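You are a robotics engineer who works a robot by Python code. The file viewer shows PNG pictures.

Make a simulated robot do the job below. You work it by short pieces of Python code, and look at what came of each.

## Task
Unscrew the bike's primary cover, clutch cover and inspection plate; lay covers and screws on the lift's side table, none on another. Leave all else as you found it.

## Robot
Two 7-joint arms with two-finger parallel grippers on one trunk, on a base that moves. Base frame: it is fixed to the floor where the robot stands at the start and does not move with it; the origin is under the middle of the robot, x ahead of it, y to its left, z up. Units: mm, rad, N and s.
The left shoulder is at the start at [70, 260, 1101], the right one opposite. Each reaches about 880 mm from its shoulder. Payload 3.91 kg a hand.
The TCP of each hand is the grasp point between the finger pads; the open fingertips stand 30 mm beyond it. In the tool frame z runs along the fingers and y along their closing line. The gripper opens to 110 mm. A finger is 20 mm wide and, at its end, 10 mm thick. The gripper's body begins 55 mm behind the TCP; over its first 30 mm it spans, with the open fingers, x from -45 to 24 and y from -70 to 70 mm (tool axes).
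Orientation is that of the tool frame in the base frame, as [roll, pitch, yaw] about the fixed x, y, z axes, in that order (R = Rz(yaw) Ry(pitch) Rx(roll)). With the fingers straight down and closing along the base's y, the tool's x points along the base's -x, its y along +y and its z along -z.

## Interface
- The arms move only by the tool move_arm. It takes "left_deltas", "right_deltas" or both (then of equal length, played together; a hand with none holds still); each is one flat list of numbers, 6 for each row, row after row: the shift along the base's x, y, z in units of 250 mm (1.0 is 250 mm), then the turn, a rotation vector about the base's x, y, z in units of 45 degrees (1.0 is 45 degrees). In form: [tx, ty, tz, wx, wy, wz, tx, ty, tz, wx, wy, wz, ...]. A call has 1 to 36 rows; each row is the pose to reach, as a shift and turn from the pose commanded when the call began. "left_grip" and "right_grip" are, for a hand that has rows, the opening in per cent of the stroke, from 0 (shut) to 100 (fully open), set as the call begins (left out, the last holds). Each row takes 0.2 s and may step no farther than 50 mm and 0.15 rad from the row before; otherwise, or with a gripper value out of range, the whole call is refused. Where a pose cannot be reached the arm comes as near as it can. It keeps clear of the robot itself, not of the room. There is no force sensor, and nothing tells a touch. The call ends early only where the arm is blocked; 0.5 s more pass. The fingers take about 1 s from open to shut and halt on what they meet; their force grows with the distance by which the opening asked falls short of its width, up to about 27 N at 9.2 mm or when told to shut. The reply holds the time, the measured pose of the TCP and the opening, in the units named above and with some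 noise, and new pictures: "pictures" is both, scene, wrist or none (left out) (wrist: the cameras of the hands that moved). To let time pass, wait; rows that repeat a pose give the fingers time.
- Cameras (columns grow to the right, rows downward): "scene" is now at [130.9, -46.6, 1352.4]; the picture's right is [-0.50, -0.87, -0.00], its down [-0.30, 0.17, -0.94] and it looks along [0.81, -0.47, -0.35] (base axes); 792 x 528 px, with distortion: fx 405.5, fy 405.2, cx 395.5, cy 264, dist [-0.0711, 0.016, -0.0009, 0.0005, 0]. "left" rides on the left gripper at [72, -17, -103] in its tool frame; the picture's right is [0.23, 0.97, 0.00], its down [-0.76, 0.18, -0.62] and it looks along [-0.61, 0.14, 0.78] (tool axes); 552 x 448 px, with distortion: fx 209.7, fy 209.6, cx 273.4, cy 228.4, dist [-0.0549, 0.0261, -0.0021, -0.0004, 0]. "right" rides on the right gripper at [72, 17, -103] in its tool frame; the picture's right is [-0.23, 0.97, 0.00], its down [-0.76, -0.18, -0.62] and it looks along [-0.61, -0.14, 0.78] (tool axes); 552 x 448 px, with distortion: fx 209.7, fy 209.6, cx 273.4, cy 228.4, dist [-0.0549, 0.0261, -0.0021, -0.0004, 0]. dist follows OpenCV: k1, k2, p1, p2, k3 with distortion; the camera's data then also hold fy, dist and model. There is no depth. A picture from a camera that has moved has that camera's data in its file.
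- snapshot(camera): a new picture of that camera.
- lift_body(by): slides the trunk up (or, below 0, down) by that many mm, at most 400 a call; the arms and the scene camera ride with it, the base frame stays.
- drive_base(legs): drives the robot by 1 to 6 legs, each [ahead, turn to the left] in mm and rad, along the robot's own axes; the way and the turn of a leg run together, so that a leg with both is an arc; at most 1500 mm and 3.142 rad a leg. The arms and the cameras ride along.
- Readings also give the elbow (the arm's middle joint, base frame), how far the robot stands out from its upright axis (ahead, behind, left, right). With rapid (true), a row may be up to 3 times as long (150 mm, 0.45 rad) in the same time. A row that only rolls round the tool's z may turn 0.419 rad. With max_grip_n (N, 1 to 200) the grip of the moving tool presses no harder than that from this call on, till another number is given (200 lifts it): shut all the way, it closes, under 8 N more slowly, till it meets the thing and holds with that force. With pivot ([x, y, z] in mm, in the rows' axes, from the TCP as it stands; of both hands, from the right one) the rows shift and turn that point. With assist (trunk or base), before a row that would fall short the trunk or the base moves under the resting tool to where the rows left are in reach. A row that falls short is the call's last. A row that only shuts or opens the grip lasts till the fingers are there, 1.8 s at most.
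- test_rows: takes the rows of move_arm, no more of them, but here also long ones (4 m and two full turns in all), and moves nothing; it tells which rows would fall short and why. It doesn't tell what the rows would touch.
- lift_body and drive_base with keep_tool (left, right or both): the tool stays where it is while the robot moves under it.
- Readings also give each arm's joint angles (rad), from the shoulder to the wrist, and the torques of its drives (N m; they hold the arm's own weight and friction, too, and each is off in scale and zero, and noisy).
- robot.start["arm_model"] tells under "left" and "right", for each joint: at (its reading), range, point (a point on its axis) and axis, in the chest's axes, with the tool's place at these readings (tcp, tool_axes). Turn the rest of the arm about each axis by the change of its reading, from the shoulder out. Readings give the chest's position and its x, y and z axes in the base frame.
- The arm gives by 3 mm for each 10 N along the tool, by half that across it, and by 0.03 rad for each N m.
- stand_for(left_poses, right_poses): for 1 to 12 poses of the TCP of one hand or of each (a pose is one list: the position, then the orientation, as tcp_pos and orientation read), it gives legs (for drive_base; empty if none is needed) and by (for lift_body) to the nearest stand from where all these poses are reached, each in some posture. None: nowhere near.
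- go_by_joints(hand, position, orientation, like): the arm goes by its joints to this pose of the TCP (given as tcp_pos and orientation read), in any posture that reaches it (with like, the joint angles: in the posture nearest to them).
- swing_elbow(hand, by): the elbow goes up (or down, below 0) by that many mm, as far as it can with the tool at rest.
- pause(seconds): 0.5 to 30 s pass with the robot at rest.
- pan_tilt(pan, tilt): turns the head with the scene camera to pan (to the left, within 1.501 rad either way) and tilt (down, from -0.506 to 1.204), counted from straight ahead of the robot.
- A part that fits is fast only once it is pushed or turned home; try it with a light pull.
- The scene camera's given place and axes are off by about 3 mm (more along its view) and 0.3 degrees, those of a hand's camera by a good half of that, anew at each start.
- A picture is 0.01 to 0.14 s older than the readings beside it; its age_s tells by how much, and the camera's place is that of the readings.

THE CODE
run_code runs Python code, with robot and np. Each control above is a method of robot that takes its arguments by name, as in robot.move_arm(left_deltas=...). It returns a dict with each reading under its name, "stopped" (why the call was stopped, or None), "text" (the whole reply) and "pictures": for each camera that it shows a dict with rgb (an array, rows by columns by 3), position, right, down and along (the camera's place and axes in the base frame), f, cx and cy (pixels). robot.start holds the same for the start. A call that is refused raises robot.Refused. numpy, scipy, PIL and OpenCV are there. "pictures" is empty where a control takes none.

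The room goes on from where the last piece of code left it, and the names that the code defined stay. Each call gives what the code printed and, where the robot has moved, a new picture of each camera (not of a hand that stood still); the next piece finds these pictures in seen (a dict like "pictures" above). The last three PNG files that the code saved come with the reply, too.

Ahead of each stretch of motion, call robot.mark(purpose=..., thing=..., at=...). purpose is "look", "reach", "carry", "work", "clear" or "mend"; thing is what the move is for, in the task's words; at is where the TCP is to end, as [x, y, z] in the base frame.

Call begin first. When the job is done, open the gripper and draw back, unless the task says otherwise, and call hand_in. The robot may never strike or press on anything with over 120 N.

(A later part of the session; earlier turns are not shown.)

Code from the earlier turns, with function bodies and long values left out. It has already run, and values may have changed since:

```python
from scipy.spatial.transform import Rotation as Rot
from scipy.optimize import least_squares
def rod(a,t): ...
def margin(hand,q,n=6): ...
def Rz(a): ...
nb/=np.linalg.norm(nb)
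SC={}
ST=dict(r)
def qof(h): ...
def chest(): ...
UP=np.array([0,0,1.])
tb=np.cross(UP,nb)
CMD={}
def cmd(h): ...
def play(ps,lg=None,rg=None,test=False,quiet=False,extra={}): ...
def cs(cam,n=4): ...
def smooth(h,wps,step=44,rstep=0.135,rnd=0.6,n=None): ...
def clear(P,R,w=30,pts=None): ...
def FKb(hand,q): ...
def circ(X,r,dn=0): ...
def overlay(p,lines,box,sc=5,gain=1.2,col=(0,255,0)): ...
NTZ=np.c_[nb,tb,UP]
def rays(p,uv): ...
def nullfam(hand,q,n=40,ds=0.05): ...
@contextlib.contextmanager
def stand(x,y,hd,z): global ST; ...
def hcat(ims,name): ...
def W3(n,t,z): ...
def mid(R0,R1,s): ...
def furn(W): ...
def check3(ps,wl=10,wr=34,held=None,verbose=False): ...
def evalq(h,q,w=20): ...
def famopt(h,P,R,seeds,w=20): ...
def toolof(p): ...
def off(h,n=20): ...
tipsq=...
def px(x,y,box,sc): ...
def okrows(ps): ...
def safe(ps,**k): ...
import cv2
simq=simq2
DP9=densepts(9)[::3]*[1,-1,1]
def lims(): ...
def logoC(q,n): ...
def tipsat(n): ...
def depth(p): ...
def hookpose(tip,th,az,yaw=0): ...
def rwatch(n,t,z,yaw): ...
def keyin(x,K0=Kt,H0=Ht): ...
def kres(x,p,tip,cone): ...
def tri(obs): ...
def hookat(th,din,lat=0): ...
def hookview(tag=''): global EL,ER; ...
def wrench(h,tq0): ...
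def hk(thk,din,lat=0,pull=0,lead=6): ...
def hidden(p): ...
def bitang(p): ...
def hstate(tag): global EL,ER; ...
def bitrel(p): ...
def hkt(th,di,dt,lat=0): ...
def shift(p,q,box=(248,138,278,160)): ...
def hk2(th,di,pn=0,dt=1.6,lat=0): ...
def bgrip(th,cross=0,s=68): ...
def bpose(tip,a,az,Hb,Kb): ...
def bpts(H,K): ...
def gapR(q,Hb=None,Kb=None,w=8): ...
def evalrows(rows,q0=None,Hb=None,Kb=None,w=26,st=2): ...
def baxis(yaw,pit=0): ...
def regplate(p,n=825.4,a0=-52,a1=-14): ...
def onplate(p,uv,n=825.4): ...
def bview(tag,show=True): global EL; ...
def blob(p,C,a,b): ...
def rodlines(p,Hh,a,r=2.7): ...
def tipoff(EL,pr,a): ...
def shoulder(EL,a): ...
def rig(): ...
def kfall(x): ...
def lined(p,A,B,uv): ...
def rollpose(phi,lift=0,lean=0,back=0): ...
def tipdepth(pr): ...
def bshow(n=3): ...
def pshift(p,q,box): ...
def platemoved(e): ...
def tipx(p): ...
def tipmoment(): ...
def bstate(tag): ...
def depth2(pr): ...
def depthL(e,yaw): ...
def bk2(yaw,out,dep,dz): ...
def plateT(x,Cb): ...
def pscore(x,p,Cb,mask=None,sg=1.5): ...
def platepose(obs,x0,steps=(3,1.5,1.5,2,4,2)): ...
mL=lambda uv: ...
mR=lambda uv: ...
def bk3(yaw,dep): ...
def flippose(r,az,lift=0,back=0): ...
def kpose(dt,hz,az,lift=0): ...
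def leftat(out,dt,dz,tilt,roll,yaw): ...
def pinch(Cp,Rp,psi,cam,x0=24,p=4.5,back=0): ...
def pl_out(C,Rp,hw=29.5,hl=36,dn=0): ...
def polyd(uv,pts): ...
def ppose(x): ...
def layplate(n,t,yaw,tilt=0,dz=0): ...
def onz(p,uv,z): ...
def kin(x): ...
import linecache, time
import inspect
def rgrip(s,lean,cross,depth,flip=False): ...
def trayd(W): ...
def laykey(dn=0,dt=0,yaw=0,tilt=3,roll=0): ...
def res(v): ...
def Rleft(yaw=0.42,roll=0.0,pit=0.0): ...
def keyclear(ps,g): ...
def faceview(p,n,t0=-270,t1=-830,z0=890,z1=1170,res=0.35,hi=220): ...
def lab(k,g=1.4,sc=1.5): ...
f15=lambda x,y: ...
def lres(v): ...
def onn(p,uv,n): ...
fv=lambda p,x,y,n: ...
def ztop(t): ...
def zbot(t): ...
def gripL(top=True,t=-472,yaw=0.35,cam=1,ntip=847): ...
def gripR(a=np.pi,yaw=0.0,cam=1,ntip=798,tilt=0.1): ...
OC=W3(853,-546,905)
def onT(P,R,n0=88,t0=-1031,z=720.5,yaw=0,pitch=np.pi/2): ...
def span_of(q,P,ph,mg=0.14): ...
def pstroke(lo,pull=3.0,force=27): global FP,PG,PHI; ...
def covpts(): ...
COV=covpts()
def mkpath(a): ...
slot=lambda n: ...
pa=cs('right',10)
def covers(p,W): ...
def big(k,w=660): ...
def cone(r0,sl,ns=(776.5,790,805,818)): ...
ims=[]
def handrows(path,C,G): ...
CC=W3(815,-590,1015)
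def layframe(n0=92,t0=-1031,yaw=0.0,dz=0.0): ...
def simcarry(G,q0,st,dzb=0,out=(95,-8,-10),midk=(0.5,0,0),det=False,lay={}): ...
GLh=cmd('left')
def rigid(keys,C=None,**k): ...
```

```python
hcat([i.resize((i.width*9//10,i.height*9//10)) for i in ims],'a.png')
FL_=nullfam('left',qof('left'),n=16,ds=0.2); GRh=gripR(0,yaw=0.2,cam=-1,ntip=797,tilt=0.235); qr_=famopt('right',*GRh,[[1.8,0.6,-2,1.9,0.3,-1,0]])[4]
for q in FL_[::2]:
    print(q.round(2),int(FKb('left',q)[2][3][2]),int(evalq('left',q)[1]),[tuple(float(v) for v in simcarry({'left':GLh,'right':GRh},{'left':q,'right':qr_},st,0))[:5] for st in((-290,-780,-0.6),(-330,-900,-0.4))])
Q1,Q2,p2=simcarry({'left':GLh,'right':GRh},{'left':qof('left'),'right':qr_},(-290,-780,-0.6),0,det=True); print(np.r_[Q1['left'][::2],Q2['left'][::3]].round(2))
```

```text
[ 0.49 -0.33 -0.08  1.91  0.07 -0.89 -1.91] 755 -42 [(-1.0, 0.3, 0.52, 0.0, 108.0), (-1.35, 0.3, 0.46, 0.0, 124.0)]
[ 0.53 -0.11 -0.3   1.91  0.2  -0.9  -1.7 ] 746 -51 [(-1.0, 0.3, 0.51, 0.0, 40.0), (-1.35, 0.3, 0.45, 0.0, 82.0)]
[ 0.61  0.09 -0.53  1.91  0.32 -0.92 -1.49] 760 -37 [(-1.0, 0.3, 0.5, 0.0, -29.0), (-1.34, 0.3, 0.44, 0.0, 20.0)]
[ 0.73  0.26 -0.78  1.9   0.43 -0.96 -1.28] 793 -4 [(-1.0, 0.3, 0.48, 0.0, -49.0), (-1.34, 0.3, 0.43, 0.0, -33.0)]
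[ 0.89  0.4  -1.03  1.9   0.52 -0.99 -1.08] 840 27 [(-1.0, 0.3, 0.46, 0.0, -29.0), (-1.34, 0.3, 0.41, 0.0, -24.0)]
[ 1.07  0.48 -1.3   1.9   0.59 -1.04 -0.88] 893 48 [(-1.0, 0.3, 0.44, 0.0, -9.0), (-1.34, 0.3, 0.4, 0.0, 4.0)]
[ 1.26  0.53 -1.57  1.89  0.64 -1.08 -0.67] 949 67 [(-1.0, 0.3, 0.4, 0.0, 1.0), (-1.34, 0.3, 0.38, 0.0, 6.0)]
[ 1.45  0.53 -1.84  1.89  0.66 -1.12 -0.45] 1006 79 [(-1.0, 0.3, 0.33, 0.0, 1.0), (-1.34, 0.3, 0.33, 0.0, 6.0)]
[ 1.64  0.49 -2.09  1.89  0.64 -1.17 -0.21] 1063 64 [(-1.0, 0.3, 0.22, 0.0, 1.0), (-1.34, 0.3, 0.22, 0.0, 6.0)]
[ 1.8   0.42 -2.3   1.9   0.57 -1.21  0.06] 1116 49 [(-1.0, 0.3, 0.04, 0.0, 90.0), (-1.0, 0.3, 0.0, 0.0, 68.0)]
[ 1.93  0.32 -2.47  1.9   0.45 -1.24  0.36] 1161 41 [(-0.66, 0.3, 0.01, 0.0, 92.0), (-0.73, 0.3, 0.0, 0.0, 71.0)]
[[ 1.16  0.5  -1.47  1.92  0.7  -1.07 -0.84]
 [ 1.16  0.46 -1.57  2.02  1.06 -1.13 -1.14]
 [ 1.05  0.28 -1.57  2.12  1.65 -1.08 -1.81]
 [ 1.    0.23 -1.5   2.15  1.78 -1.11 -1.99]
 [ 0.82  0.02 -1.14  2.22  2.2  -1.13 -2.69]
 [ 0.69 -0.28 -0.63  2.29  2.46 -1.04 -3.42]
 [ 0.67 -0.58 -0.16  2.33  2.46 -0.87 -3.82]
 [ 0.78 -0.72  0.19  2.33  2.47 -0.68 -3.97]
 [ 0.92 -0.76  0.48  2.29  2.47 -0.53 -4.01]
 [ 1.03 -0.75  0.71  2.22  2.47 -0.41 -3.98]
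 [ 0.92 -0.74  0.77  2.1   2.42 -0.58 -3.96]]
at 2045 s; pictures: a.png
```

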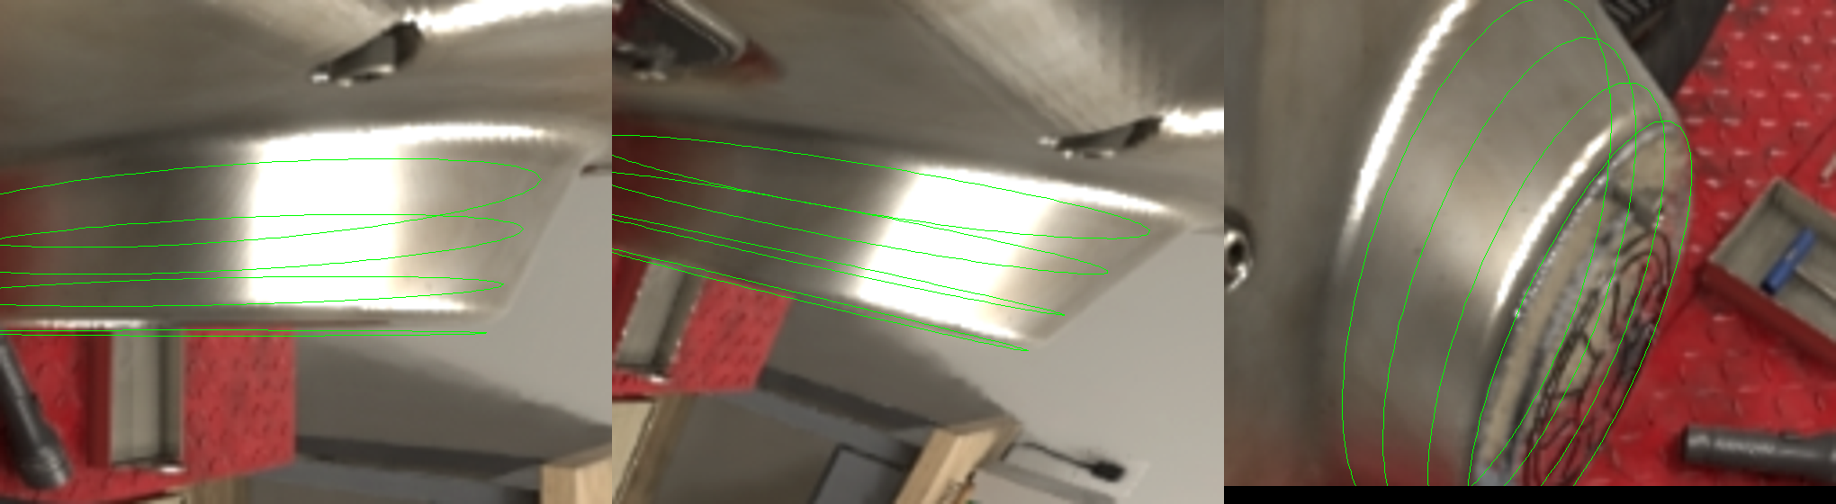

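```python
def simcarry(G,q0,st,dzb=0,midk=(0.5,0,0),det=False,lay={},pull=45):
    x0=np.array(ST['robot x, y, heading']); z0=chest()[0][2]; I=np.eye(3)
    p1=[(CC-nb*d,I) for d in(15,30,pull)]; r1=handrows(p1,CC,G); Q1={h:simq(h,r1[h],q0[h],sub=2,mg=-1) for h in G}
    b=W3(st[0],st[1],0); hd=st[2]+0.0971; A=Rz(hd-x0[2]); Cs=A@(p1[-1][0]-[x0[0],x0[1],0])+b+UP*dzb; Ce,Ae=layframe(**lay)
    with stand(b[0],b[1],hd,z0+dzb):
        Cm=(Cs+Ce)/2+UP*(25+midk[1])+(A@nb)*midk[2]; p2=rigid([(Cs,A),(Cm,mid(A,Ae,midk[0])),(Ce+UP*55,Ae),(Ce,Ae)],CC,step=45,rstep=0.14); r2=handrows(p2,CC,G); Q2={h:simq(h,r2[h],Q1[h][-1],sub=2,mg=-1) for h in G}
        err=max(np.linalg.norm(FKb(h,Q2[h][-1])[0]-r2[h][-1][0]) for h in G); ez=min(furn(FKb(h,q)[2][3:5]).min()-70 for h in G for q in list(Q2[h][::2])+[Q2[h][-1]])
        low=min(((COV-CC)@A_.T+p)[:,2].min() for p,A_ in p2[:-3])
    mg={h:min(margin(h,q,7) for q in np.r_[Q1[h],Q2[h]]) for h in G}; sing=min(abs(abs(q[5])-1.57) for h in G for q in np.r_[Q1[h],Q2[h]])
    if det: return Q1,Q2,p2
    return tuple(float(v) for v in(round(mg['left'],2),round(mg['right'],2),round(sing,2),round(err),round(ez),round(low),len(p2)))
GRh=gripR(0,yaw=0.12,cam=-1,ntip=799,tilt=0.31); qr_=famopt('right',*GRh,[[1.8,0.6,-2,1.9,0.3,-1,0]])[4]; print(qr_); GG={'left':GLh,'right':GRh}
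lo=np.array([-480,-1100,-1.0,-60,0.3,-40,-60]); hi=np.array([-270,-600,0.1,90,0.8,90,120]); rng=np.random.default_rng(0); c3=[]; t0=time.time()
while time.time()-t0<90:
    a=rng.uniform(lo,hi) if (time.time()-t0<45 or not c3) else np.clip(max(c3,key=lambda x:x[0])[1]+rng.normal(0,0.07,7)*(hi-lo),lo,hi)
    if furn(W3(a[0],a[1],300))[0]<345: continue
    r=simcarry(GG,{'left':qof('left'),'right':qr_},a[:3],a[3],a[4:])
    c3.append((round(min(r[0],0.35)*100+min(r[1],0.35)*100+min(r[2],0.3)*100-r[3]*5+min(r[4],100)*0.3+min(r[5]-765,0)-abs(a[3])*0.03+a[1]*0.01,1),a.round(2),r))
c3.sort(key=lambda x:-x[0]); print(len(c3)); [print(x) for x in c3[:5]]
a=c3[0][1]; Q1,Q2,p2=simcarry(GG,{'left':qof('left'),'right':qr_},a[:3],a[3],a[4:],det=True); print(np.r_[Q1['left'][-1:],Q2['left'][::2]].round(2)); print(np.r_[Q1['right'][-1:],Q2['right'][::3]].round(2))
```

```text
[ 1.58  0.65 -1.88  1.84  0.79 -0.73 -0.44]
944
(np.float64(98.0), array([-480.  , -827.19,   -0.08,   90.  ,    0.34,  -26.28,   96.68]), (0.14, 0.36, 0.35, 0.0, 135.0, 776.0, 15.0))
(np.float64(97.1), array([-480.  , -825.23,   -0.08,   86.95,    0.39,  -34.22,  101.05]), (0.13, 0.37, 0.35, 0.0, 135.0, 776.0, 15.0))
(np.float64(97.0), array([-479.95, -833.28,   -0.06,   90.  ,    0.39,  -40.  ,   97.15]), (0.13, 0.43, 0.37, 0.0, 137.0, 775.0, 15.0))
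(np.float64(97.0), array([-480.  , -835.2 ,   -0.07,   88.88,    0.41,  -37.73,   94.1 ]), (0.13, 0.43, 0.33, 0.0, 133.0, 776.0, 14.0))
(np.float64(96.4), array([-458.68, -792.69,   -0.12,   90.  ,    0.36,  -39.6 ,  116.39]), (0.12, 0.39, 0.32, 0.0, 131.0, 775.0, 15.0))
[[ 1.16  0.46 -1.56  2.02  1.06 -1.13 -1.15]
 [ 1.13  0.47 -1.5   1.96  0.75 -1.15 -0.86]
 [ 0.98  0.4  -1.2   1.79  0.14 -1.1  -0.48]
 [ 0.9   0.26 -0.97  1.54 -0.24 -1.   -0.33]
 [ 0.86  0.1  -0.7   1.4  -0.66 -1.05 -0.19]
 [ 0.86 -0.08 -0.41  1.23 -1.06 -1.16 -0.04]
 [ 0.93 -0.2  -0.22  0.96 -1.28 -1.22  0.07]
 [ 1.04 -0.26 -0.12  0.61 -1.28 -1.18  0.04]
 [ 1.04 -0.27 -0.17  0.4  -1.03 -1.06 -0.21]]
[[ 1.56  0.71 -1.89  2.02  0.9  -0.78 -0.59]
 [ 1.58  0.72 -1.91  1.95  0.75 -0.78 -0.41]
 [ 1.6   0.69 -1.93  1.67  0.26 -0.64  0.07]
 [ 1.63  0.63 -1.9   1.43 -0.22 -0.41  0.39]
 [ 1.67  0.54 -1.92  1.2  -0.62 -0.09  0.54]
 [ 1.63  0.33 -2.05  0.72 -0.87  0.34  0.47]]
at 2045 s; pictures: none, as the robot has not moved
```

```python
def tippath(Cs,A,a,lay={},**k):
    Ce,Ae=layframe(**lay); f=A@nb; l=A@tb
    K1=(Cs+f*a[0]+l*a[1]+UP*a[2],mid(A,Ae,a[3])); K2=(Ce+UP*a[4]+nb*a[5],mid(A,Ae,a[6]))
    return rigid([(Cs,A),K1,K2,(Ce+UP*45,Ae),(Ce,Ae)],CC,**k)
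def sim2(Q0,Cp,G,st,dzb,a,det=False):
    x0=np.array(ST['robot x, y, heading']); z0=chest()[0][2]; b=W3(st[0],st[1],0); hd=st[2]+0.0971; A=Rz(hd-x0[2]); Cs=A@(Cp-[x0[0],x0[1],0])+b+UP*dzb
    with stand(b[0],b[1],hd,z0+dzb):
        p2=tippath(Cs,A,a,step=50,rstep=0.15); r2=handrows(p2,CC,G); Q2={h:simq(h,r2[h],Q0[h],sub=2,mg=-1) for h in G}
        err=max(np.linalg.norm(FKb(h,Q2[h][-1])[0]-r2[h][-1][0]) for h in G); ez=min(furn(FKb(h,q)[2][3:5]).min()-70 for h in G for q in list(Q2[h][::3])+[Q2[h][-1]])
        low=min(((COV-CC)@A_.T+p)[:,2].min() for p,A_ in p2[:-3])
    mg={h:min(margin(h,q,7) for q in Q2[h]) for h in G}; sing=min(abs(abs(q[5])-1.57) for h in G for q in Q2[h])
    if det: return Q2,p2
    return tuple(float(v) for v in(round(mg['left'],2),round(mg['right'],2),round(sing,2),round(err),round(ez),round(low),len(p2)))
Cp=CC-nb*45; r1=handrows([(CC-nb*d,np.eye(3)) for d in(15,30,45)],CC,GG); qL1=simq('left',r1['left'])[-1]; qR1=simq('right',r1['right'],qr_)[-1]
FAM=[q for q in nullfam('left',qL1,n=14,ds=0.2) if FKb('left',q)[2][3][2]>=FKb('left',qL1)[2][3][2]-1]; print([(int(FKb('left',q)[2][3][2]),round(margin('left',q,7),2),round(q[5],2)) for q in FAM])
lo=np.array([-470,-1100,-0.7,-40, -20,-150,-80,0.0,50,-40,0.6, 0]); hi=np.array([-290,-650,0.25,110, 160,40,60,0.5,150,80,1.0, len(FAM)-0.01]); rng=np.random.default_rng(1); c3=[]; t0=time.time()
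while time.time()-t0<130:
    if time.time()-t0<50 or not c3: a=rng.uniform(lo,hi)
    else: top=sorted(c3,key=lambda x:-x[0])[:5]; a=np.clip(top[rng.integers(len(top))][1]+rng.normal(0,0.07,12)*(hi-lo),lo,hi)
    if furn(W3(a[0],a[1],300))[0]<345: continue
    r=sim2({'left':FAM[int(a[11])],'right':qR1},Cp,GG,a[:3],a[3],a[4:11])
    c3.append((round(min(r[0],0.35)*100+min(r[1],0.35)*100+min(r[2],0.35)*100-r[3]*5+min(r[4],100)*0.3+min(r[5]-765,0)-abs(a[3])*0.03+a[1]*0.01-r[6]*0.3-(3 if a[11]>=1 else 0),1),a.round(2),r))
c3.sort(key=lambda x:-x[0]); print(len(c3)); [print(x) for x in c3[:4]]
a=c3[0][1]; Q2,p2=sim2({'left':FAM[int(a[11])],'right':qR1},Cp,GG,a[:3],a[3],a[4:11],det=True); print(Q2['left'][::2].round(2)); print(Q2['right'][::3].round(2))
```

```text
[(913, np.float64(0.41), np.float64(-1.13)), (942, np.float64(0.35), np.float64(-1.16)), (971, np.float64(0.3), np.float64(-1.18)), (1001, np.float64(0.25), np.float64(-1.21)), (1030, np.float64(0.21), np.float64(-1.24)), (1059, np.float64(0.18), np.float64(-1.27)), (1087, np.float64(0.16), np.float64(-1.31)), (1113, np.float64(0.07), np.float64(-1.33))]
1694
(np.float64(118.3), array([-348.9 , -849.35,   -0.49,   34.07,  126.72,   40.  ,  -57.97,    0.13,  109.1 ,   74.74,    0.61,    7.99]), (0.35, 0.36, 0.37, 0.0, 184.0, 767.0, 14.0))
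(np.float64(118.1), array([-345.69, -857.75,   -0.5 ,   37.39,  136.02,   40.  ,  -55.  ,    0.15,  119.58,   80.  ,    0.6 ,    7.48]), (0.35, 0.35, 0.37, 0.0, 190.0, 771.0, 14.0))
(np.float64(117.9), array([-348.07, -842.21,   -0.43,   39.06,  137.82,   40.  ,  -64.89,    0.09,  119.53,   70.47,    0.63,    7.99]), (0.35, 0.37, 0.37, 0.0, 183.0, 774.0, 15.0))
(np.float64(117.9), array([-385.03, -857.84,   -0.36,   33.13,  147.59,   38.99,  -63.97,    0.09,  119.12,   63.92,    0.62,    7.99]), (0.37, 0.36, 0.38, 0.0, 178.0, 773.0, 15.0))
[[ 1.66  0.49 -2.16  1.96  0.69 -1.21 -0.19]
 [ 1.54  0.59 -1.91  1.78  0.19 -1.    0.13]
 [ 1.47  0.66 -1.74  1.84 -0.22 -0.97  0.46]
 [ 1.43  0.71 -1.61  1.98 -0.73 -0.91  0.95]
 [ 1.44  0.74 -1.6   2.08 -0.98 -0.74  1.32]
 [ 1.46  0.71 -1.59  2.1  -1.09 -0.53  1.57]
 [ 1.45  0.69 -1.58  2.09 -1.11 -0.32  1.71]
 [ 1.35  0.68 -1.6   2.01 -1.03 -0.3   1.65]]
[[ 1.59  0.64 -1.89  1.88  0.75 -0.78 -0.42]
 [ 1.61  0.45 -1.83  1.53  0.25 -0.67 -0.  ]
 [ 1.66  0.37 -1.7   1.53 -0.42 -0.61  0.38]
 [ 1.67  0.21 -1.67  1.33 -0.84 -0.31  0.56]
 [ 1.66  0.04 -1.73  0.96 -1.07  0.08  0.46]]
at 2045 s; pictures: none, as the robot has not moved
```

```python
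PLAN=c3[0][1].copy(); pS=cs('scene',16)
hcat([overlay(pa,[],(0,100,200,310),5,gain=2.6),overlay(pS,[],(450,170,560,280),8,gain=2.2)],'a.png')
```

```text
at 2045 s; pictures: a.png
```

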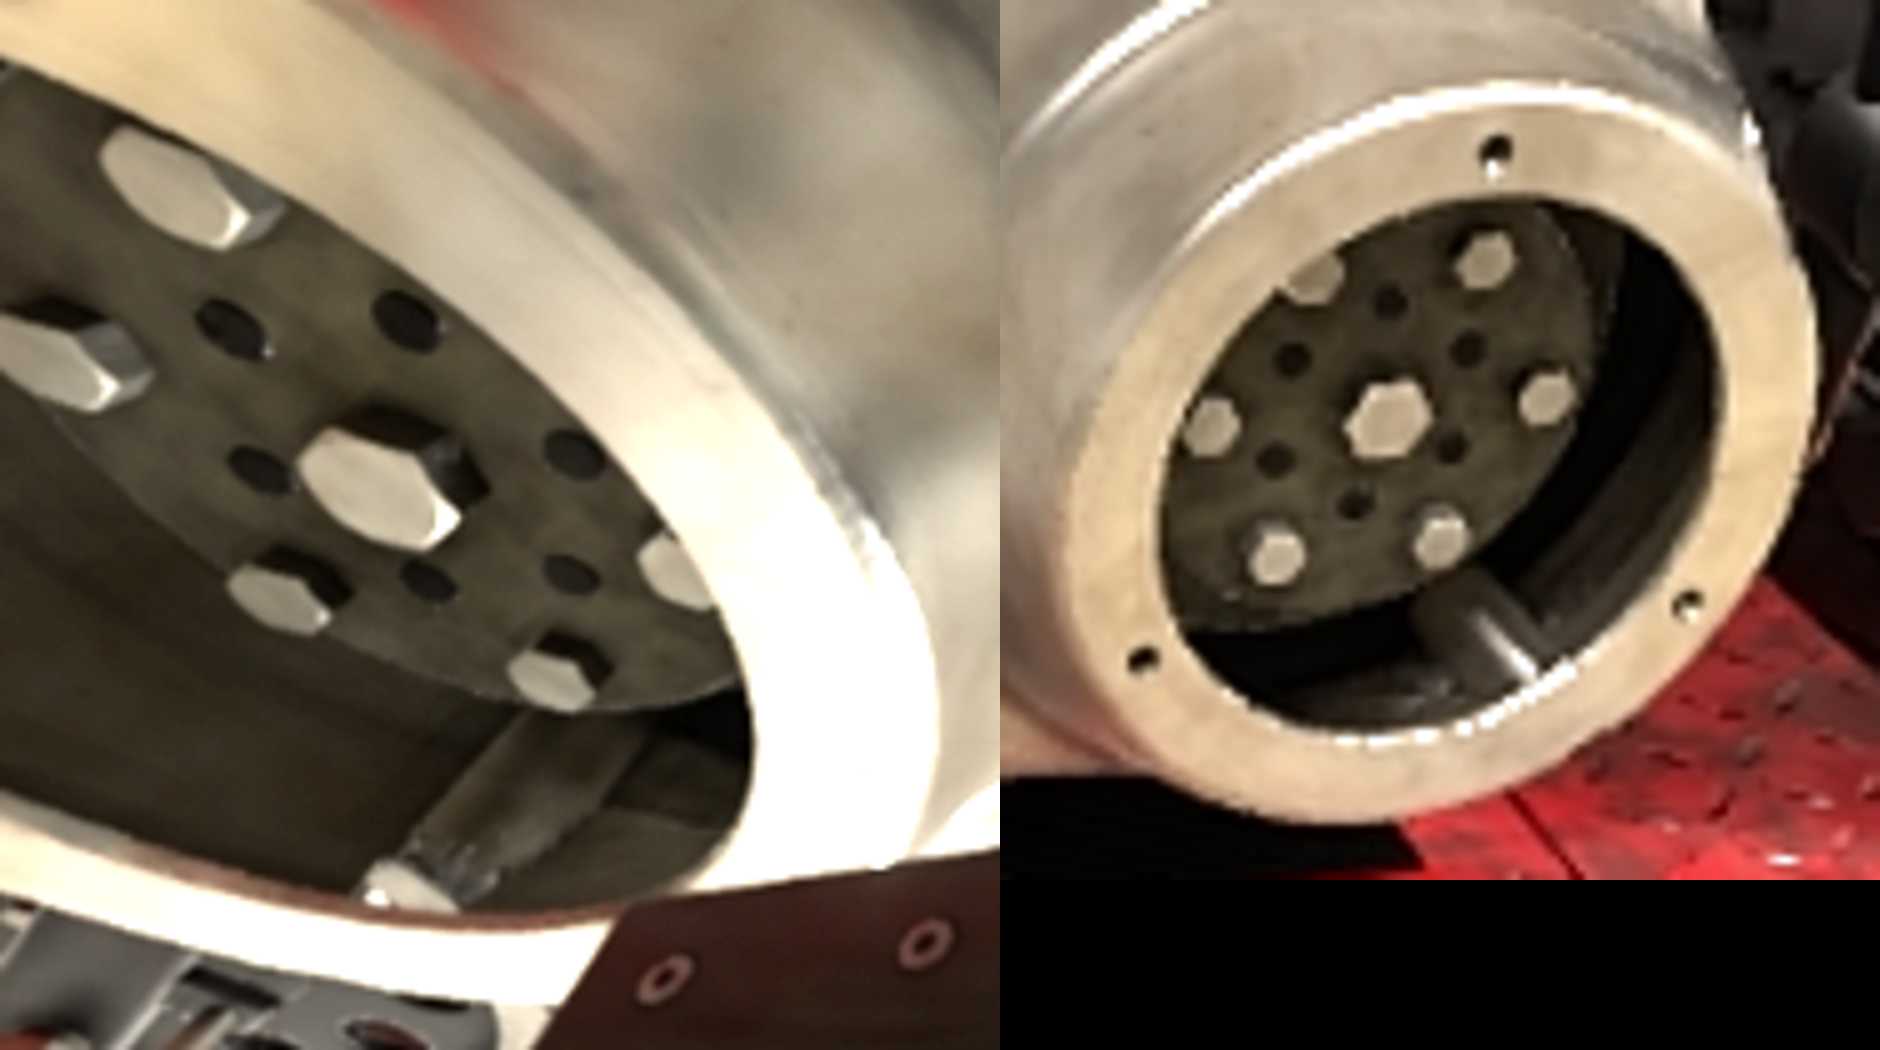

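```python
A_=lambda x,y:px(x,y,(0,100),5); S_=lambda x,y:px(x-1000,y,(450,170),8)
def rad(p,uv,n,c): q=onn(p,uv,n); return np.hypot(q[1]-c[0],q[2]-c[1])
def onn(p,uv,n):
    r_=rays(p,np.array([uv],float))[0]; o=np.array(p['position']); return (o+r_*(n-o@nb)/(r_@nb))@NTZ
def res(v):
    n0,t0,z0,ri,n1,rb,n2,rh,rp,nc,ot,oz=v; c=(t0,z0); cS=(t0+ot,z0+oz); e=[]
    e+=[rad(pa,A_(*x),n0,c)-ri for x in((200,140),(450,303),(620,470),(720,610),(755,750),(720,850),(600,920),(450,930),(200,865))]
    e+=[rad(pa,A_(*x),n1,c)-rb for x in((170,187),(50,362),(280,597),(553,678))]+[rad(pa,A_(*x),n2,c)-rh for x in((230,328),(406,320),(263,469),(576,454),(428,580),(572,574))]
    e+=[rad(pa,A_(*x),n2,c)-rp for x in((50,410),(170,548),(500,698),(620,712),(740,682))]+list(onn(pa,A_(378,487),nc)[1:]-c)
    e+=[0.6*(rad(pS,S_(*x),n0,cS)-ri) for x in((1520,195),(1725,400),(1165,520),(1360,735),(1300,268),(1620,630))]+[0.6*(rad(pS,S_(*x),n1,cS)-rb) for x in((1484,262),(1547,400),(1440,542),(1277,558),(1212,427))]
    e+=list(0.6*(onn(pS,S_(1388,420),nc)[1:]-cS))+[0.6*(rad(pS,S_(*x),n2,cS)-rh) for x in((1390,301),(1466,349),(1450,448),(1355,505),(1274,459),(1294,357))]+[ot*0.3,oz*0.3]; return e
s3=least_squares(res,[777,-703,1008,57,802,37,807,22,48,800,0,0]); print(dict(zip('n0 t0 z0 ri n1 rb n2 rh rp nc ot oz'.split(),s3.x.round(1))),np.abs(s3.fun).max().round(1))
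print('flange back edge',[(n,round(rad(pa,A_(450,912),n,s3.x[1:3]),1)) for n in(778,780,782)],'boss front',[(n,onn(pa,A_(405,895),n).round(1)) for n in(780,785,790)])
```

```text
{'n0': np.float64(779.4), 't0': np.float64(-701.7), 'z0': np.float64(1009.2), 'ri': np.float64(57.7), 'n1': np.float64(808.9), 'rb': np.float64(36.0), 'n2': np.float64(812.9), 'rh': np.float64(22.2), 'rp': np.float64(46.3), 'nc': np.float64(805.1), 'ot': np.float64(-2.5), 'oz': np.float64(-2.2)} 2.7
flange back edge [(778, np.float64(53.0)), (780, np.float64(55.9)), (782, np.float64(58.9))] boss front [(780, array([ 780. , -738.7, 1046.5])), (785, array([ 785. , -748.6, 1047.7])), (790, array([ 790. , -758.5, 1048.8]))]
at 2045 s; pictures: none, as the robot has not moved
```

```python
def gripR2(yaw=0.12,ntip=801.5,tilt=0.31,c=(779.4,-701.7,1009.2),rc=68.0):
    er=UP; et=np.cross(er,nb); z=nb*np.cos(tilt)+er*np.sin(tilt); z=z*np.cos(yaw)+et*np.sin(yaw); x=-(et-z*(et@z)); x/=np.linalg.norm(x); R=np.c_[x,np.cross(z,x),z]
    return W3(*c)+er*rc-tb*1.2+z*((ntip-c[0])/(z@nb)-30),R
PGR,RGR=gripR2(); PhR=PGR-RGR[:,2]*48; P0,R0=cmd('right'); print((PGR@NTZ).round(1),(RGR.T@NTZ).round(2)); GG={'left':cmd('left'),'right':(PGR,RGR)}
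def mkpath(a):
    f,n_,t_,z_=a; Pm=W3(n_,t_,z_); Rm=mid(R0,RGR,f)
    rows=[(P0+UP*10-R0[:,2]*3,R0),(P0+UP*42-R0[:,2]*8,R0)]; CMD['right']=rows[-1]; rows+=smooth('right',[(P0+UP*85+tb*40,mid(R0,Rm,0.25)),(Pm,Rm),(PhR-RGR[:,2]*25-tb*12,RGR),(PhR,RGR)],rnd=0.9); CMD['right']=(P0,R0); return rows
lo=np.array([0.4,560,-1000,880]); hi=np.array([0.95,690,-780,1080]); c2=[]; t0=time.time(); rng=np.random.default_rng(3)
while time.time()-t0<40:
    a=rng.uniform(lo,hi); rows=mkpath(a); Q=simq('right',rows+[(PGR-RGR[:,2]*24,RGR),(PGR,RGR),(PGR-nb*22,RGR),(PGR-nb*45,RGR)],sub=2,mg=-1); m=min(margin('right',q,7) for q in Q)
    if m<0.2: continue
    E=np.array([evalq('right',q) for q in Q[::2]]).min(0); ev=min(clear(P,R,pts=DP9)[0] for P,R in rows[4:-2]); r=sim2({'left':FAM[-1],'right':Q[-1]},Cp,GG,PLAN[:3],PLAN[3],PLAN[4:11])
    c2.append((round(min(m,0.35)*50+min(r[1],0.4)*60-len(rows)*0.6+min(E[2],100)*0.1+min(ev,25)*0.5,1),a.round(2),len(rows),E.round(2),round(ev),Q[-3].round(2),r,rows))
c2.sort(key=lambda x:-x[0]); print(len(c2)); [print(x[:7]) for x in c2[:3]]
rows=c2[0][7]; m=check3({'right':rows},wl=70,wr=36)
if m[0]>30 and m[6]>0.2 and m[4]>60 and c2[0][4]>15 and okrows({'right':rows}):
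    robot.mark(purpose='reach',thing='primary cover (rim of the clutch opening)',at=[float(v) for v in PGR])
    ok=safe({'right':rows},rg=36); p,d=off('right',16); print(qof('right').round(2)); Pt,Rt=toolof(p); C0=W3(779.4,-701.7,1009.2)
    overlay(p,[circ(C0,57.7,nb),circ(C0,77,nb),circ(C0+nb*33.5,46.3,nb),circ(C0+nb*20.6,87.2,nb)]+tipsq(PGR,RGR,36),(120,20,440,270),4,gain=1.6).save('a.png')
```

```text
[ 773.1 -703.7 1075.2] [[ 0.11 -0.99  0.04]
 [ 0.31  0.   -0.95]
 [ 0.95  0.12  0.3 ]]
249
(48.4, array([   0.71,  585.76, -891.06,  905.08]), 20, array([  0.38, 110.08, 110.79]), 47, array([ 1.55,  0.65, -1.82,  1.84,  0.75, -0.72, -0.45]), (0.36, 0.34, 0.36, 0.0, 183.0, 767.0, 15.0))
(48.4, array([   0.66,  581.27, -894.9 ,  916.26]), 19, array([  0.36,  90.62, 110.79]), 49, array([ 1.54,  0.65, -1.81,  1.84,  0.74, -0.71, -0.45]), (0.36, 0.33, 0.36, 0.0, 183.0, 767.0, 15.0))
(48.4, array([   0.59,  563.57, -932.4 ,  929.87]), 19, array([  0.36,  90.62, 110.79]), 48, array([ 1.54,  0.65, -1.8 ,  1.84,  0.74, -0.71, -0.45]), (0.36, 0.33, 0.36, 0.0, 183.0, 767.0, 15.0))
rows 20 {'arms': 188.0, 'envL': -32.0, 'envR': 0.0, 'forearms': 60.0, 'furn': 106.0, 'mgL': 0.62, 'mgR': 0.37} qL [ 1.16  0.51 -1.44  1.9   0.62 -1.06 -0.78] qR [ 1.49  0.72 -1.83  2.    0.88 -0.74 -0.61]
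right avg TCP [ 726.7 -710.5 1059.9] - cmd [-1.06 -1.03 -0.74]
[ 1.49  0.72 -1.84  1.99  0.89 -0.72 -0.61]
at 2050 s; pictures: scene, right, a.png
```

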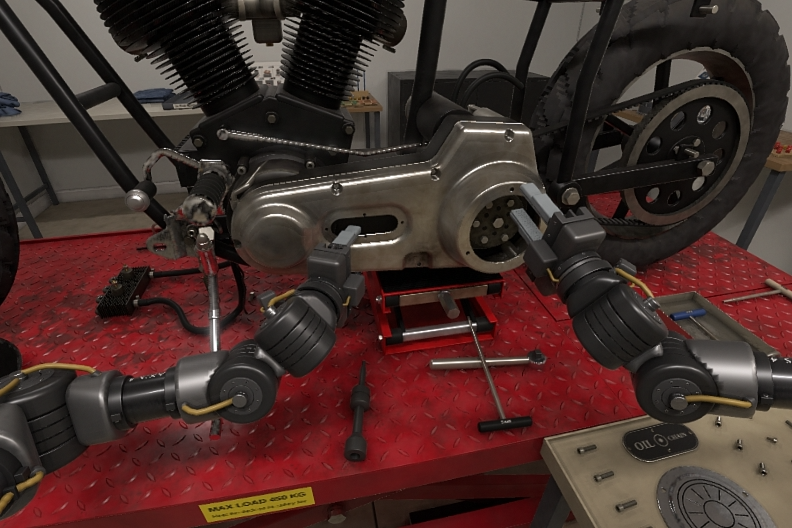

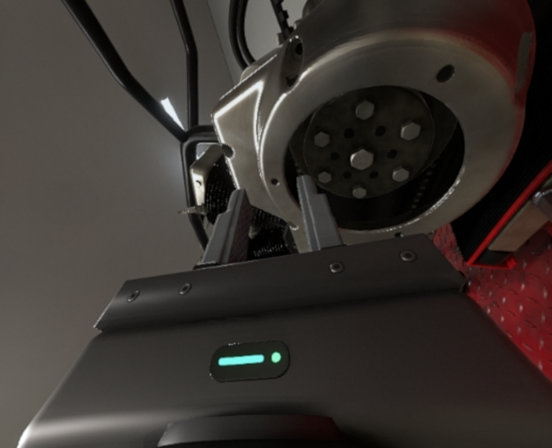

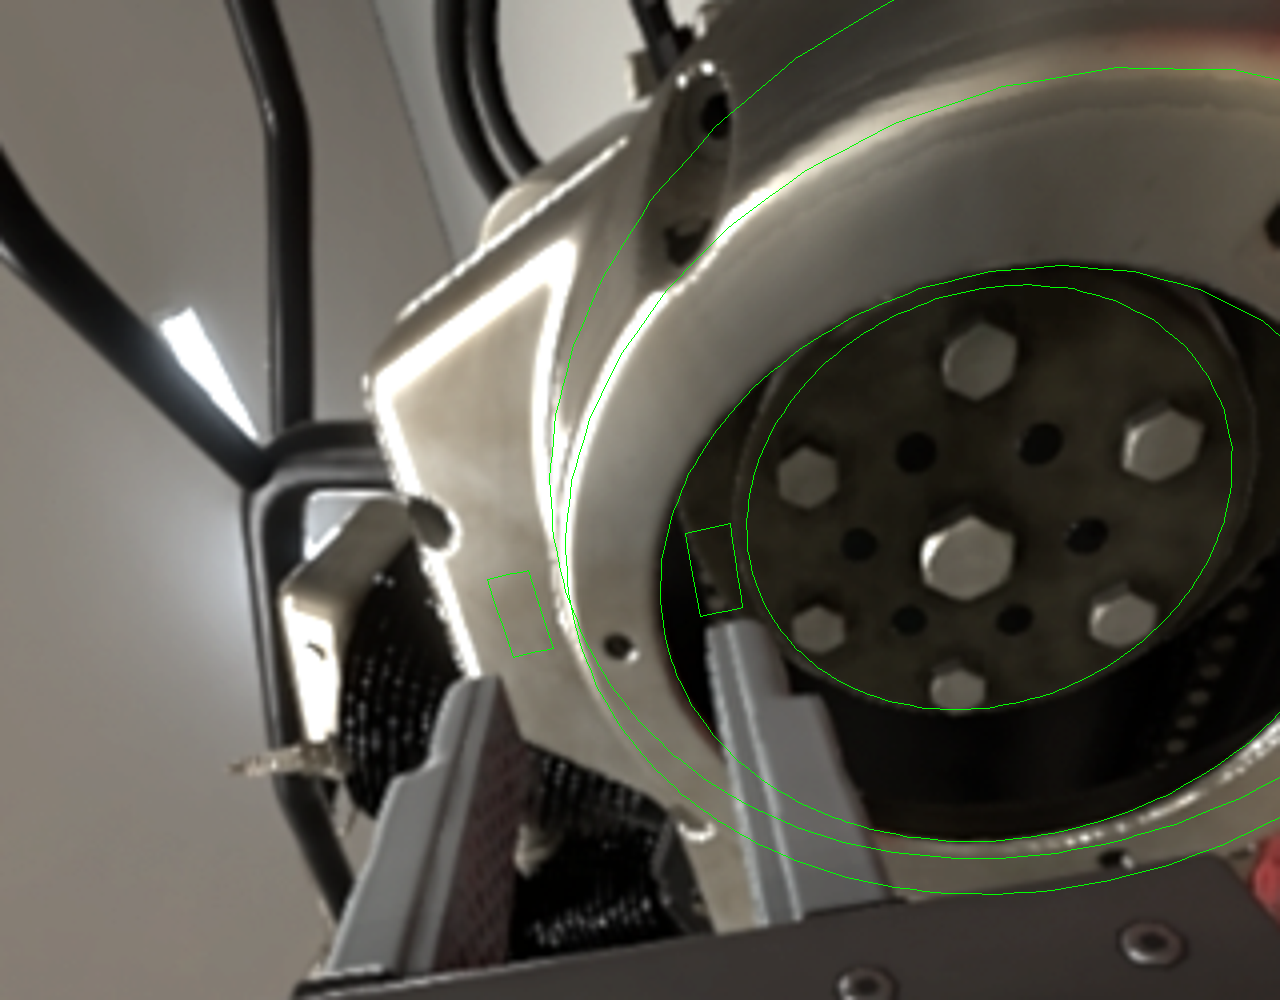

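```python
tq0=np.array(ST['right_joint torques']); zt=RGR[:,2]
ok=safe({'right':[(PGR-zt*d,RGR) for d in(34,21,14,12)]}); p,d=off('right',10); f=wrench('right',tq0); print(f)
if ok and d[0]>-3 and np.abs(f[0]).max()<7:
    ok=safe({'right':[(PGR-zt*d,RGR) for d in(6,1.5,0,0)]}); p,d=off('right',12); f=wrench('right',tq0); print(f); pA=p; TR0=toolof(p)
    if ok and d[0]>-2.5 and np.abs(f[0]).max()<7:
        robot.mark(purpose='work',thing='grip the primary cover',at=[float(v) for v in PGR]); tq1=np.array(ST['right_joint torques'])
        play({'right':[(PGR,RGR)]},rg=0,extra={'max_grip_n':200},quiet=True); p,d=off('right',14); print(ST['right_gripper_width'],wrench('right',tq1),'rot',(Rot.from_matrix(toolof(p)[1]@TR0[1].T).as_rotvec()@NTZ).round(4))
pS=cs('scene',10); pL,dL=off('left',12)
hcat([overlay(p,[],(180,110,380,270),5,gain=1.6),overlay(pS,[],(460,150,570,250),8,gain=1.4)],'a.png')
```

```text
right avg TCP [ 762.6 -707.  1070. ] - cmd [ 0.84 -1.9  -1.57]
(array([2. , 1. , 2.2]), array([ 0.02,  0.17, -0.37]))
right avg TCP [ 773.8 -706.1 1075.3] - cmd [ 0.63 -2.45  0.09]
(array([5.1, 1.8, 2.4]), array([ 0.09,  0.04, -0.38]))
right avg TCP [ 773.8 -705.1 1075.4] - cmd [ 0.67 -1.44  0.25]
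20.6 (array([ 0.4, -0.8, -2.1]), array([-0.14, -0.12, -0.06])) rot [ 0.005 -0.004  0.002]
left avg TCP [ 817.  -462.2  960.8] - cmd [-1.47  2.75  0.02]
at 2053 s; pictures: scene, right, a.png
```

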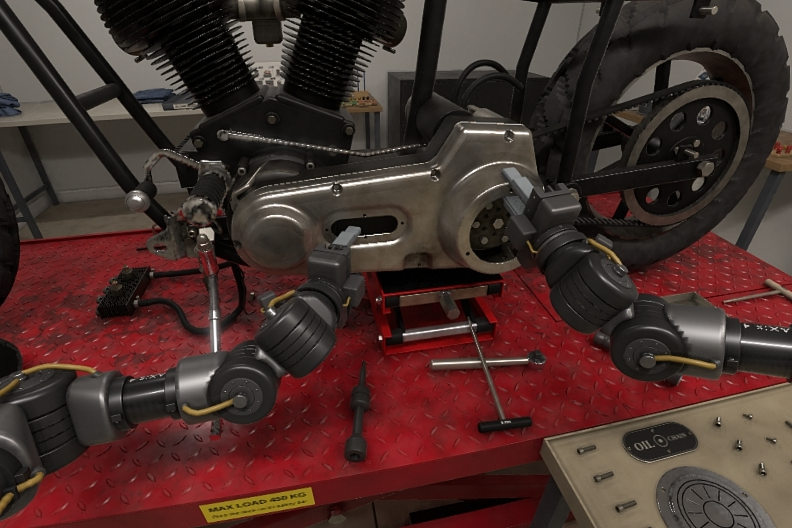

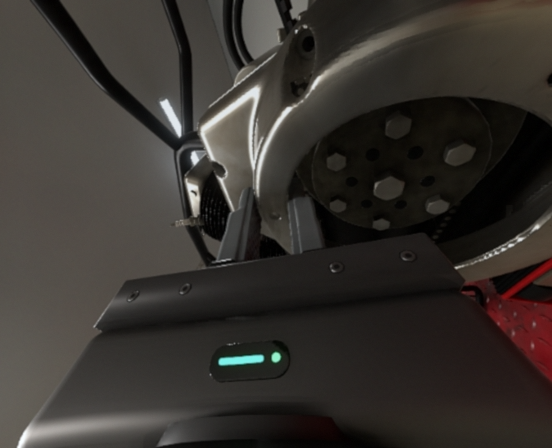

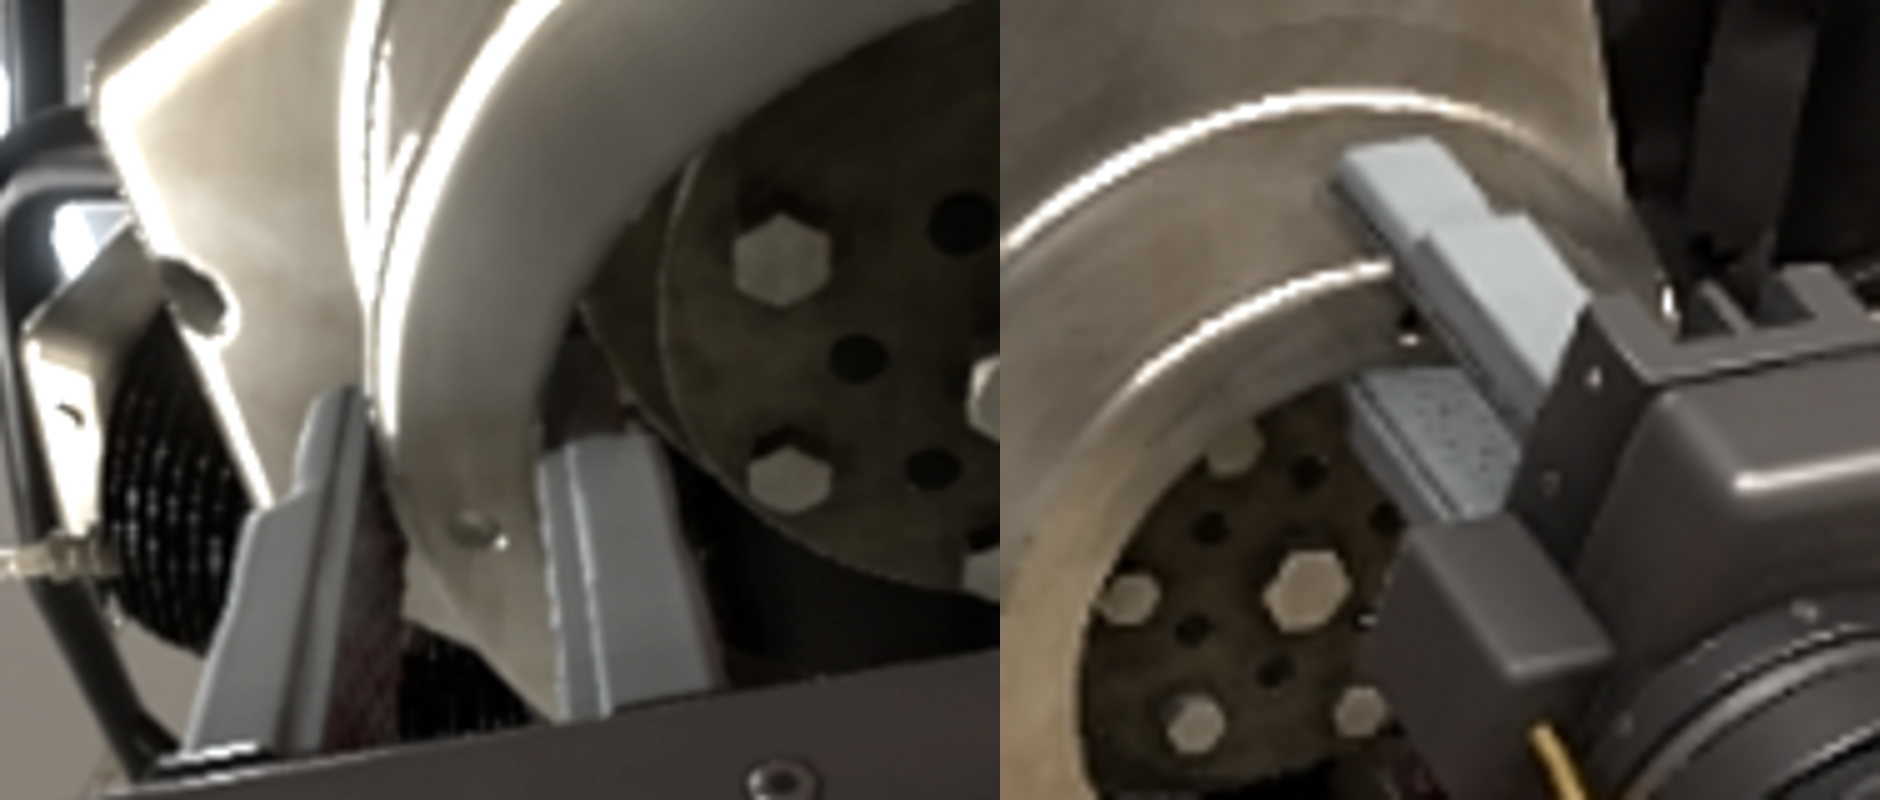

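```python
REF={'left':pL,'right':p}; ACT0={h:toolof(REF[h]) for h in REF}; TQ0={h:np.array(ST[h+'_joint torques']) for h in REF}
PATCH={'left':[(374,188,9),(307,231,8)],'right':[(276,216,9),(299,92,12)]}
def slip(h,q):
    o=[]
    for x,y,r in PATCH[h]:
        g=lambda p_,r_:cv2.resize(np.asarray(p_['rgb'],np.float32).mean(-1)[y-r_:y+r_+1,x-r_:x+r_+1],None,fx=4,fy=4,interpolation=cv2.INTER_CUBIC)
        hp=lambda a:(lambda l:l-cv2.GaussianBlur(l,(0,0),10))(np.log(np.maximum(a,0)+8))
        m=cv2.matchTemplate(hp(g(q,r+12)),hp(g(REF[h],r)),cv2.TM_CCOEFF_NORMED); j,i=np.unravel_index(m.argmax(),m.shape); o.append(((i-48)/4,(j-48)/4,round(float(m.max()),2)))
    return o
def hstate(show=True):
    o={h:cs(h,8) for h in REF}; A={h:toolof(o[h]) for h in o}; hstate.o=o; hstate.A=A
    lag={h:((A[h][0]-cmd(h)[0])@NTZ).round(1) for h in o}
    if show:
        for h in o: print(' ',h[0],'TCP',(A[h][0]@NTZ).round(1),'lag',lag[h],'F',wrench(h,TQ0[h])[0],'w',ST[h+'_gripper_width'],'slip',[tuple(float(v) for v in s) for s in slip(h,o[h])])
    return {h:(ACT0[h][0]-A[h][0])@nb for h in o},lag
GG={'left':(cmd('left')[0]+W3(-0.7,1.4,0.5),cmd('left')[1]),'right':(cmd('right')[0]+W3(0.3,-0.5,0.5),cmd('right')[1])}; I3=np.eye(3)
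robot.mark(purpose='work',thing='pull the primary cover off its seat',at=[float(v) for v in PGR-nb*45]); PULL=0
for d in(3,5.5,8):
    ok=safe(handrows([(CC-nb*(PULL+d)/2,I3),(CC-nb*d,I3)],CC,GG)); PULL=d; print(d); mv,lag=hstate()
    if not ok or min(mv.values())>d-2 and d>4 or max(abs(v) for h in REF for s in slip(h,hstate.o[h]) for v in s[:2] if s[2]>0.7)>2: break
pS=cs('scene',8); overlay(pS,[],(215,100,575,295),4,gain=1.3).save('a.png')
```

```text
3
  l TCP [ 816.9 -462.2  960.9] lag [ 2.1  1.4 -0.5] F [-9.9  8.3  0.5] w 69.8 slip [(-0.25, 0.0, 0.95), (0.0, 0.0, 0.97)]
  r TCP [ 773.8 -705.1 1075.5] lag [ 3.4 -0.9 -0.2] F [-6.8 -4.4 -0.5] w 20.9 slip [(0.0, 0.0, 0.98), (-0.25, -0.25, 0.94)]
5.5
  l TCP [ 815.8 -462.9  962.2] lag [3.5 0.6 0.9] F [-11.5   7.1  -2.5] w 69.8 slip [(-0.25, -0.25, 0.94), (0.0, 0.0, 0.97)]
  r TCP [ 773.8 -705.2 1075.2] lag [ 5.8 -1.  -0.5] F [-16.6  -3.7  -4.2] w 20.9 slip [(0.0, 0.0, 0.98), (-0.25, -0.25, 0.93)]
8
  l TCP [ 816.7 -464.4  961.5] lag [ 6.9 -0.8  0.2] F [-17.2  10.1  -4.2] w 69.8 slip [(-0.25, -0.5, 0.94), (0.0, 0.0, 0.97)]
  r TCP [ 773.8 -705.2 1075.3] lag [ 8.3 -1.  -0.4] F [-20.8  -6.3  -5.8] w 20.9 slip [(0.0, 0.0, 0.98), (-0.25, -0.25, 0.93)]
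at 2055 s; pictures: scene, a.png
```

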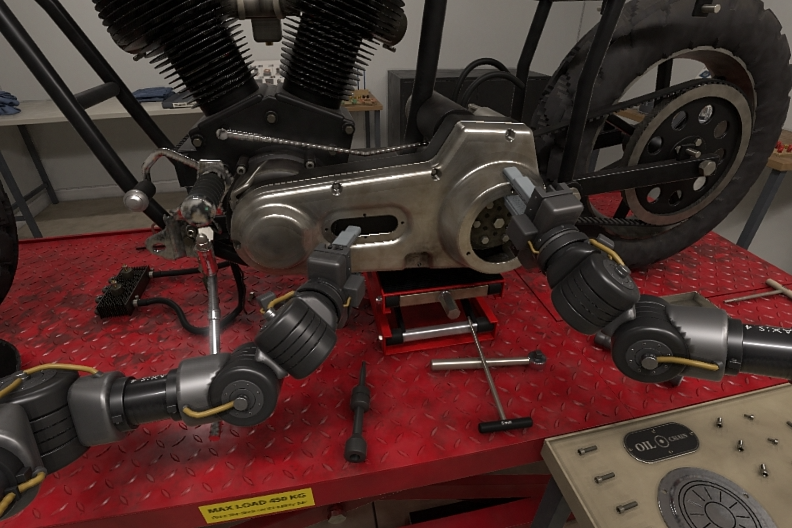

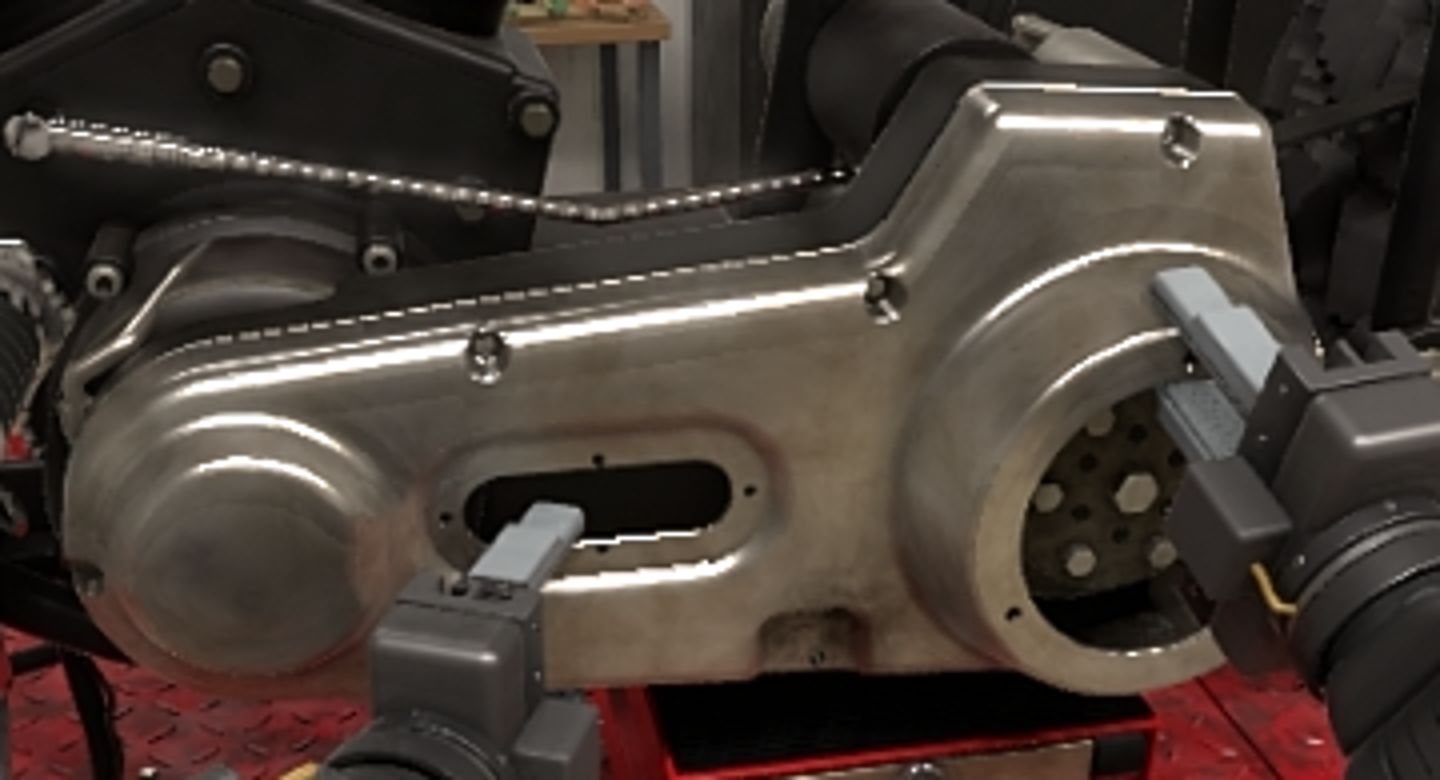

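```python
print({k:(v@NTZ).round().tolist() for k,v in SC.items()})
pR=cs('right',16); pL=cs('left',16); ks=[k for k in SC if k[:2] not in('pl',) and k not in('dR','dT','dL')]
mk=[circ(SC[k],6,nb) for k in ks]
overlay(pR,mk,(150,0,552,300),4,gain=2.2).save('a.png'); overlay(pL,mk,(150,0,552,290),4,gain=1.3).save('b.png'); overlay(pS,mk,(215,100,575,295),4,gain=1.3).save('c.png')
```

```text
{'topmid': [829.0, -455.0, 1077.0], 'plL': [822.0, -435.0, 1012.0], 'plR': [822.0, -552.0, 1012.0], 'plT': [822.0, -494.0, 1031.0], 'plB': [822.0, -494.0, 994.0], 'botmid': [831.0, -584.0, 927.0], 'botfront': [829.0, -434.0, 937.0], 'front': [830.0, -301.0, 1001.0], 'topcorner': [829.0, -601.0, 1088.0], 'toprear': [829.0, -710.0, 1141.0], 'dT': [767.0, -702.0, 1076.0], 'dL': [767.0, -646.0, 975.0], 'dR': [767.0, -760.0, 976.0], 'rear': [829.0, -778.0, 1056.0], 'c1': [767.0, -732.0, 1009.0], 'c2': [767.0, -672.0, 1009.0], 'c3': [767.0, -702.0, 979.0], 'c4': [767.0, -702.0, 1039.0], 'botrear': [829.0, -750.0, 934.0]}
at 2055 s; pictures: a.png, b.png, c.png
```

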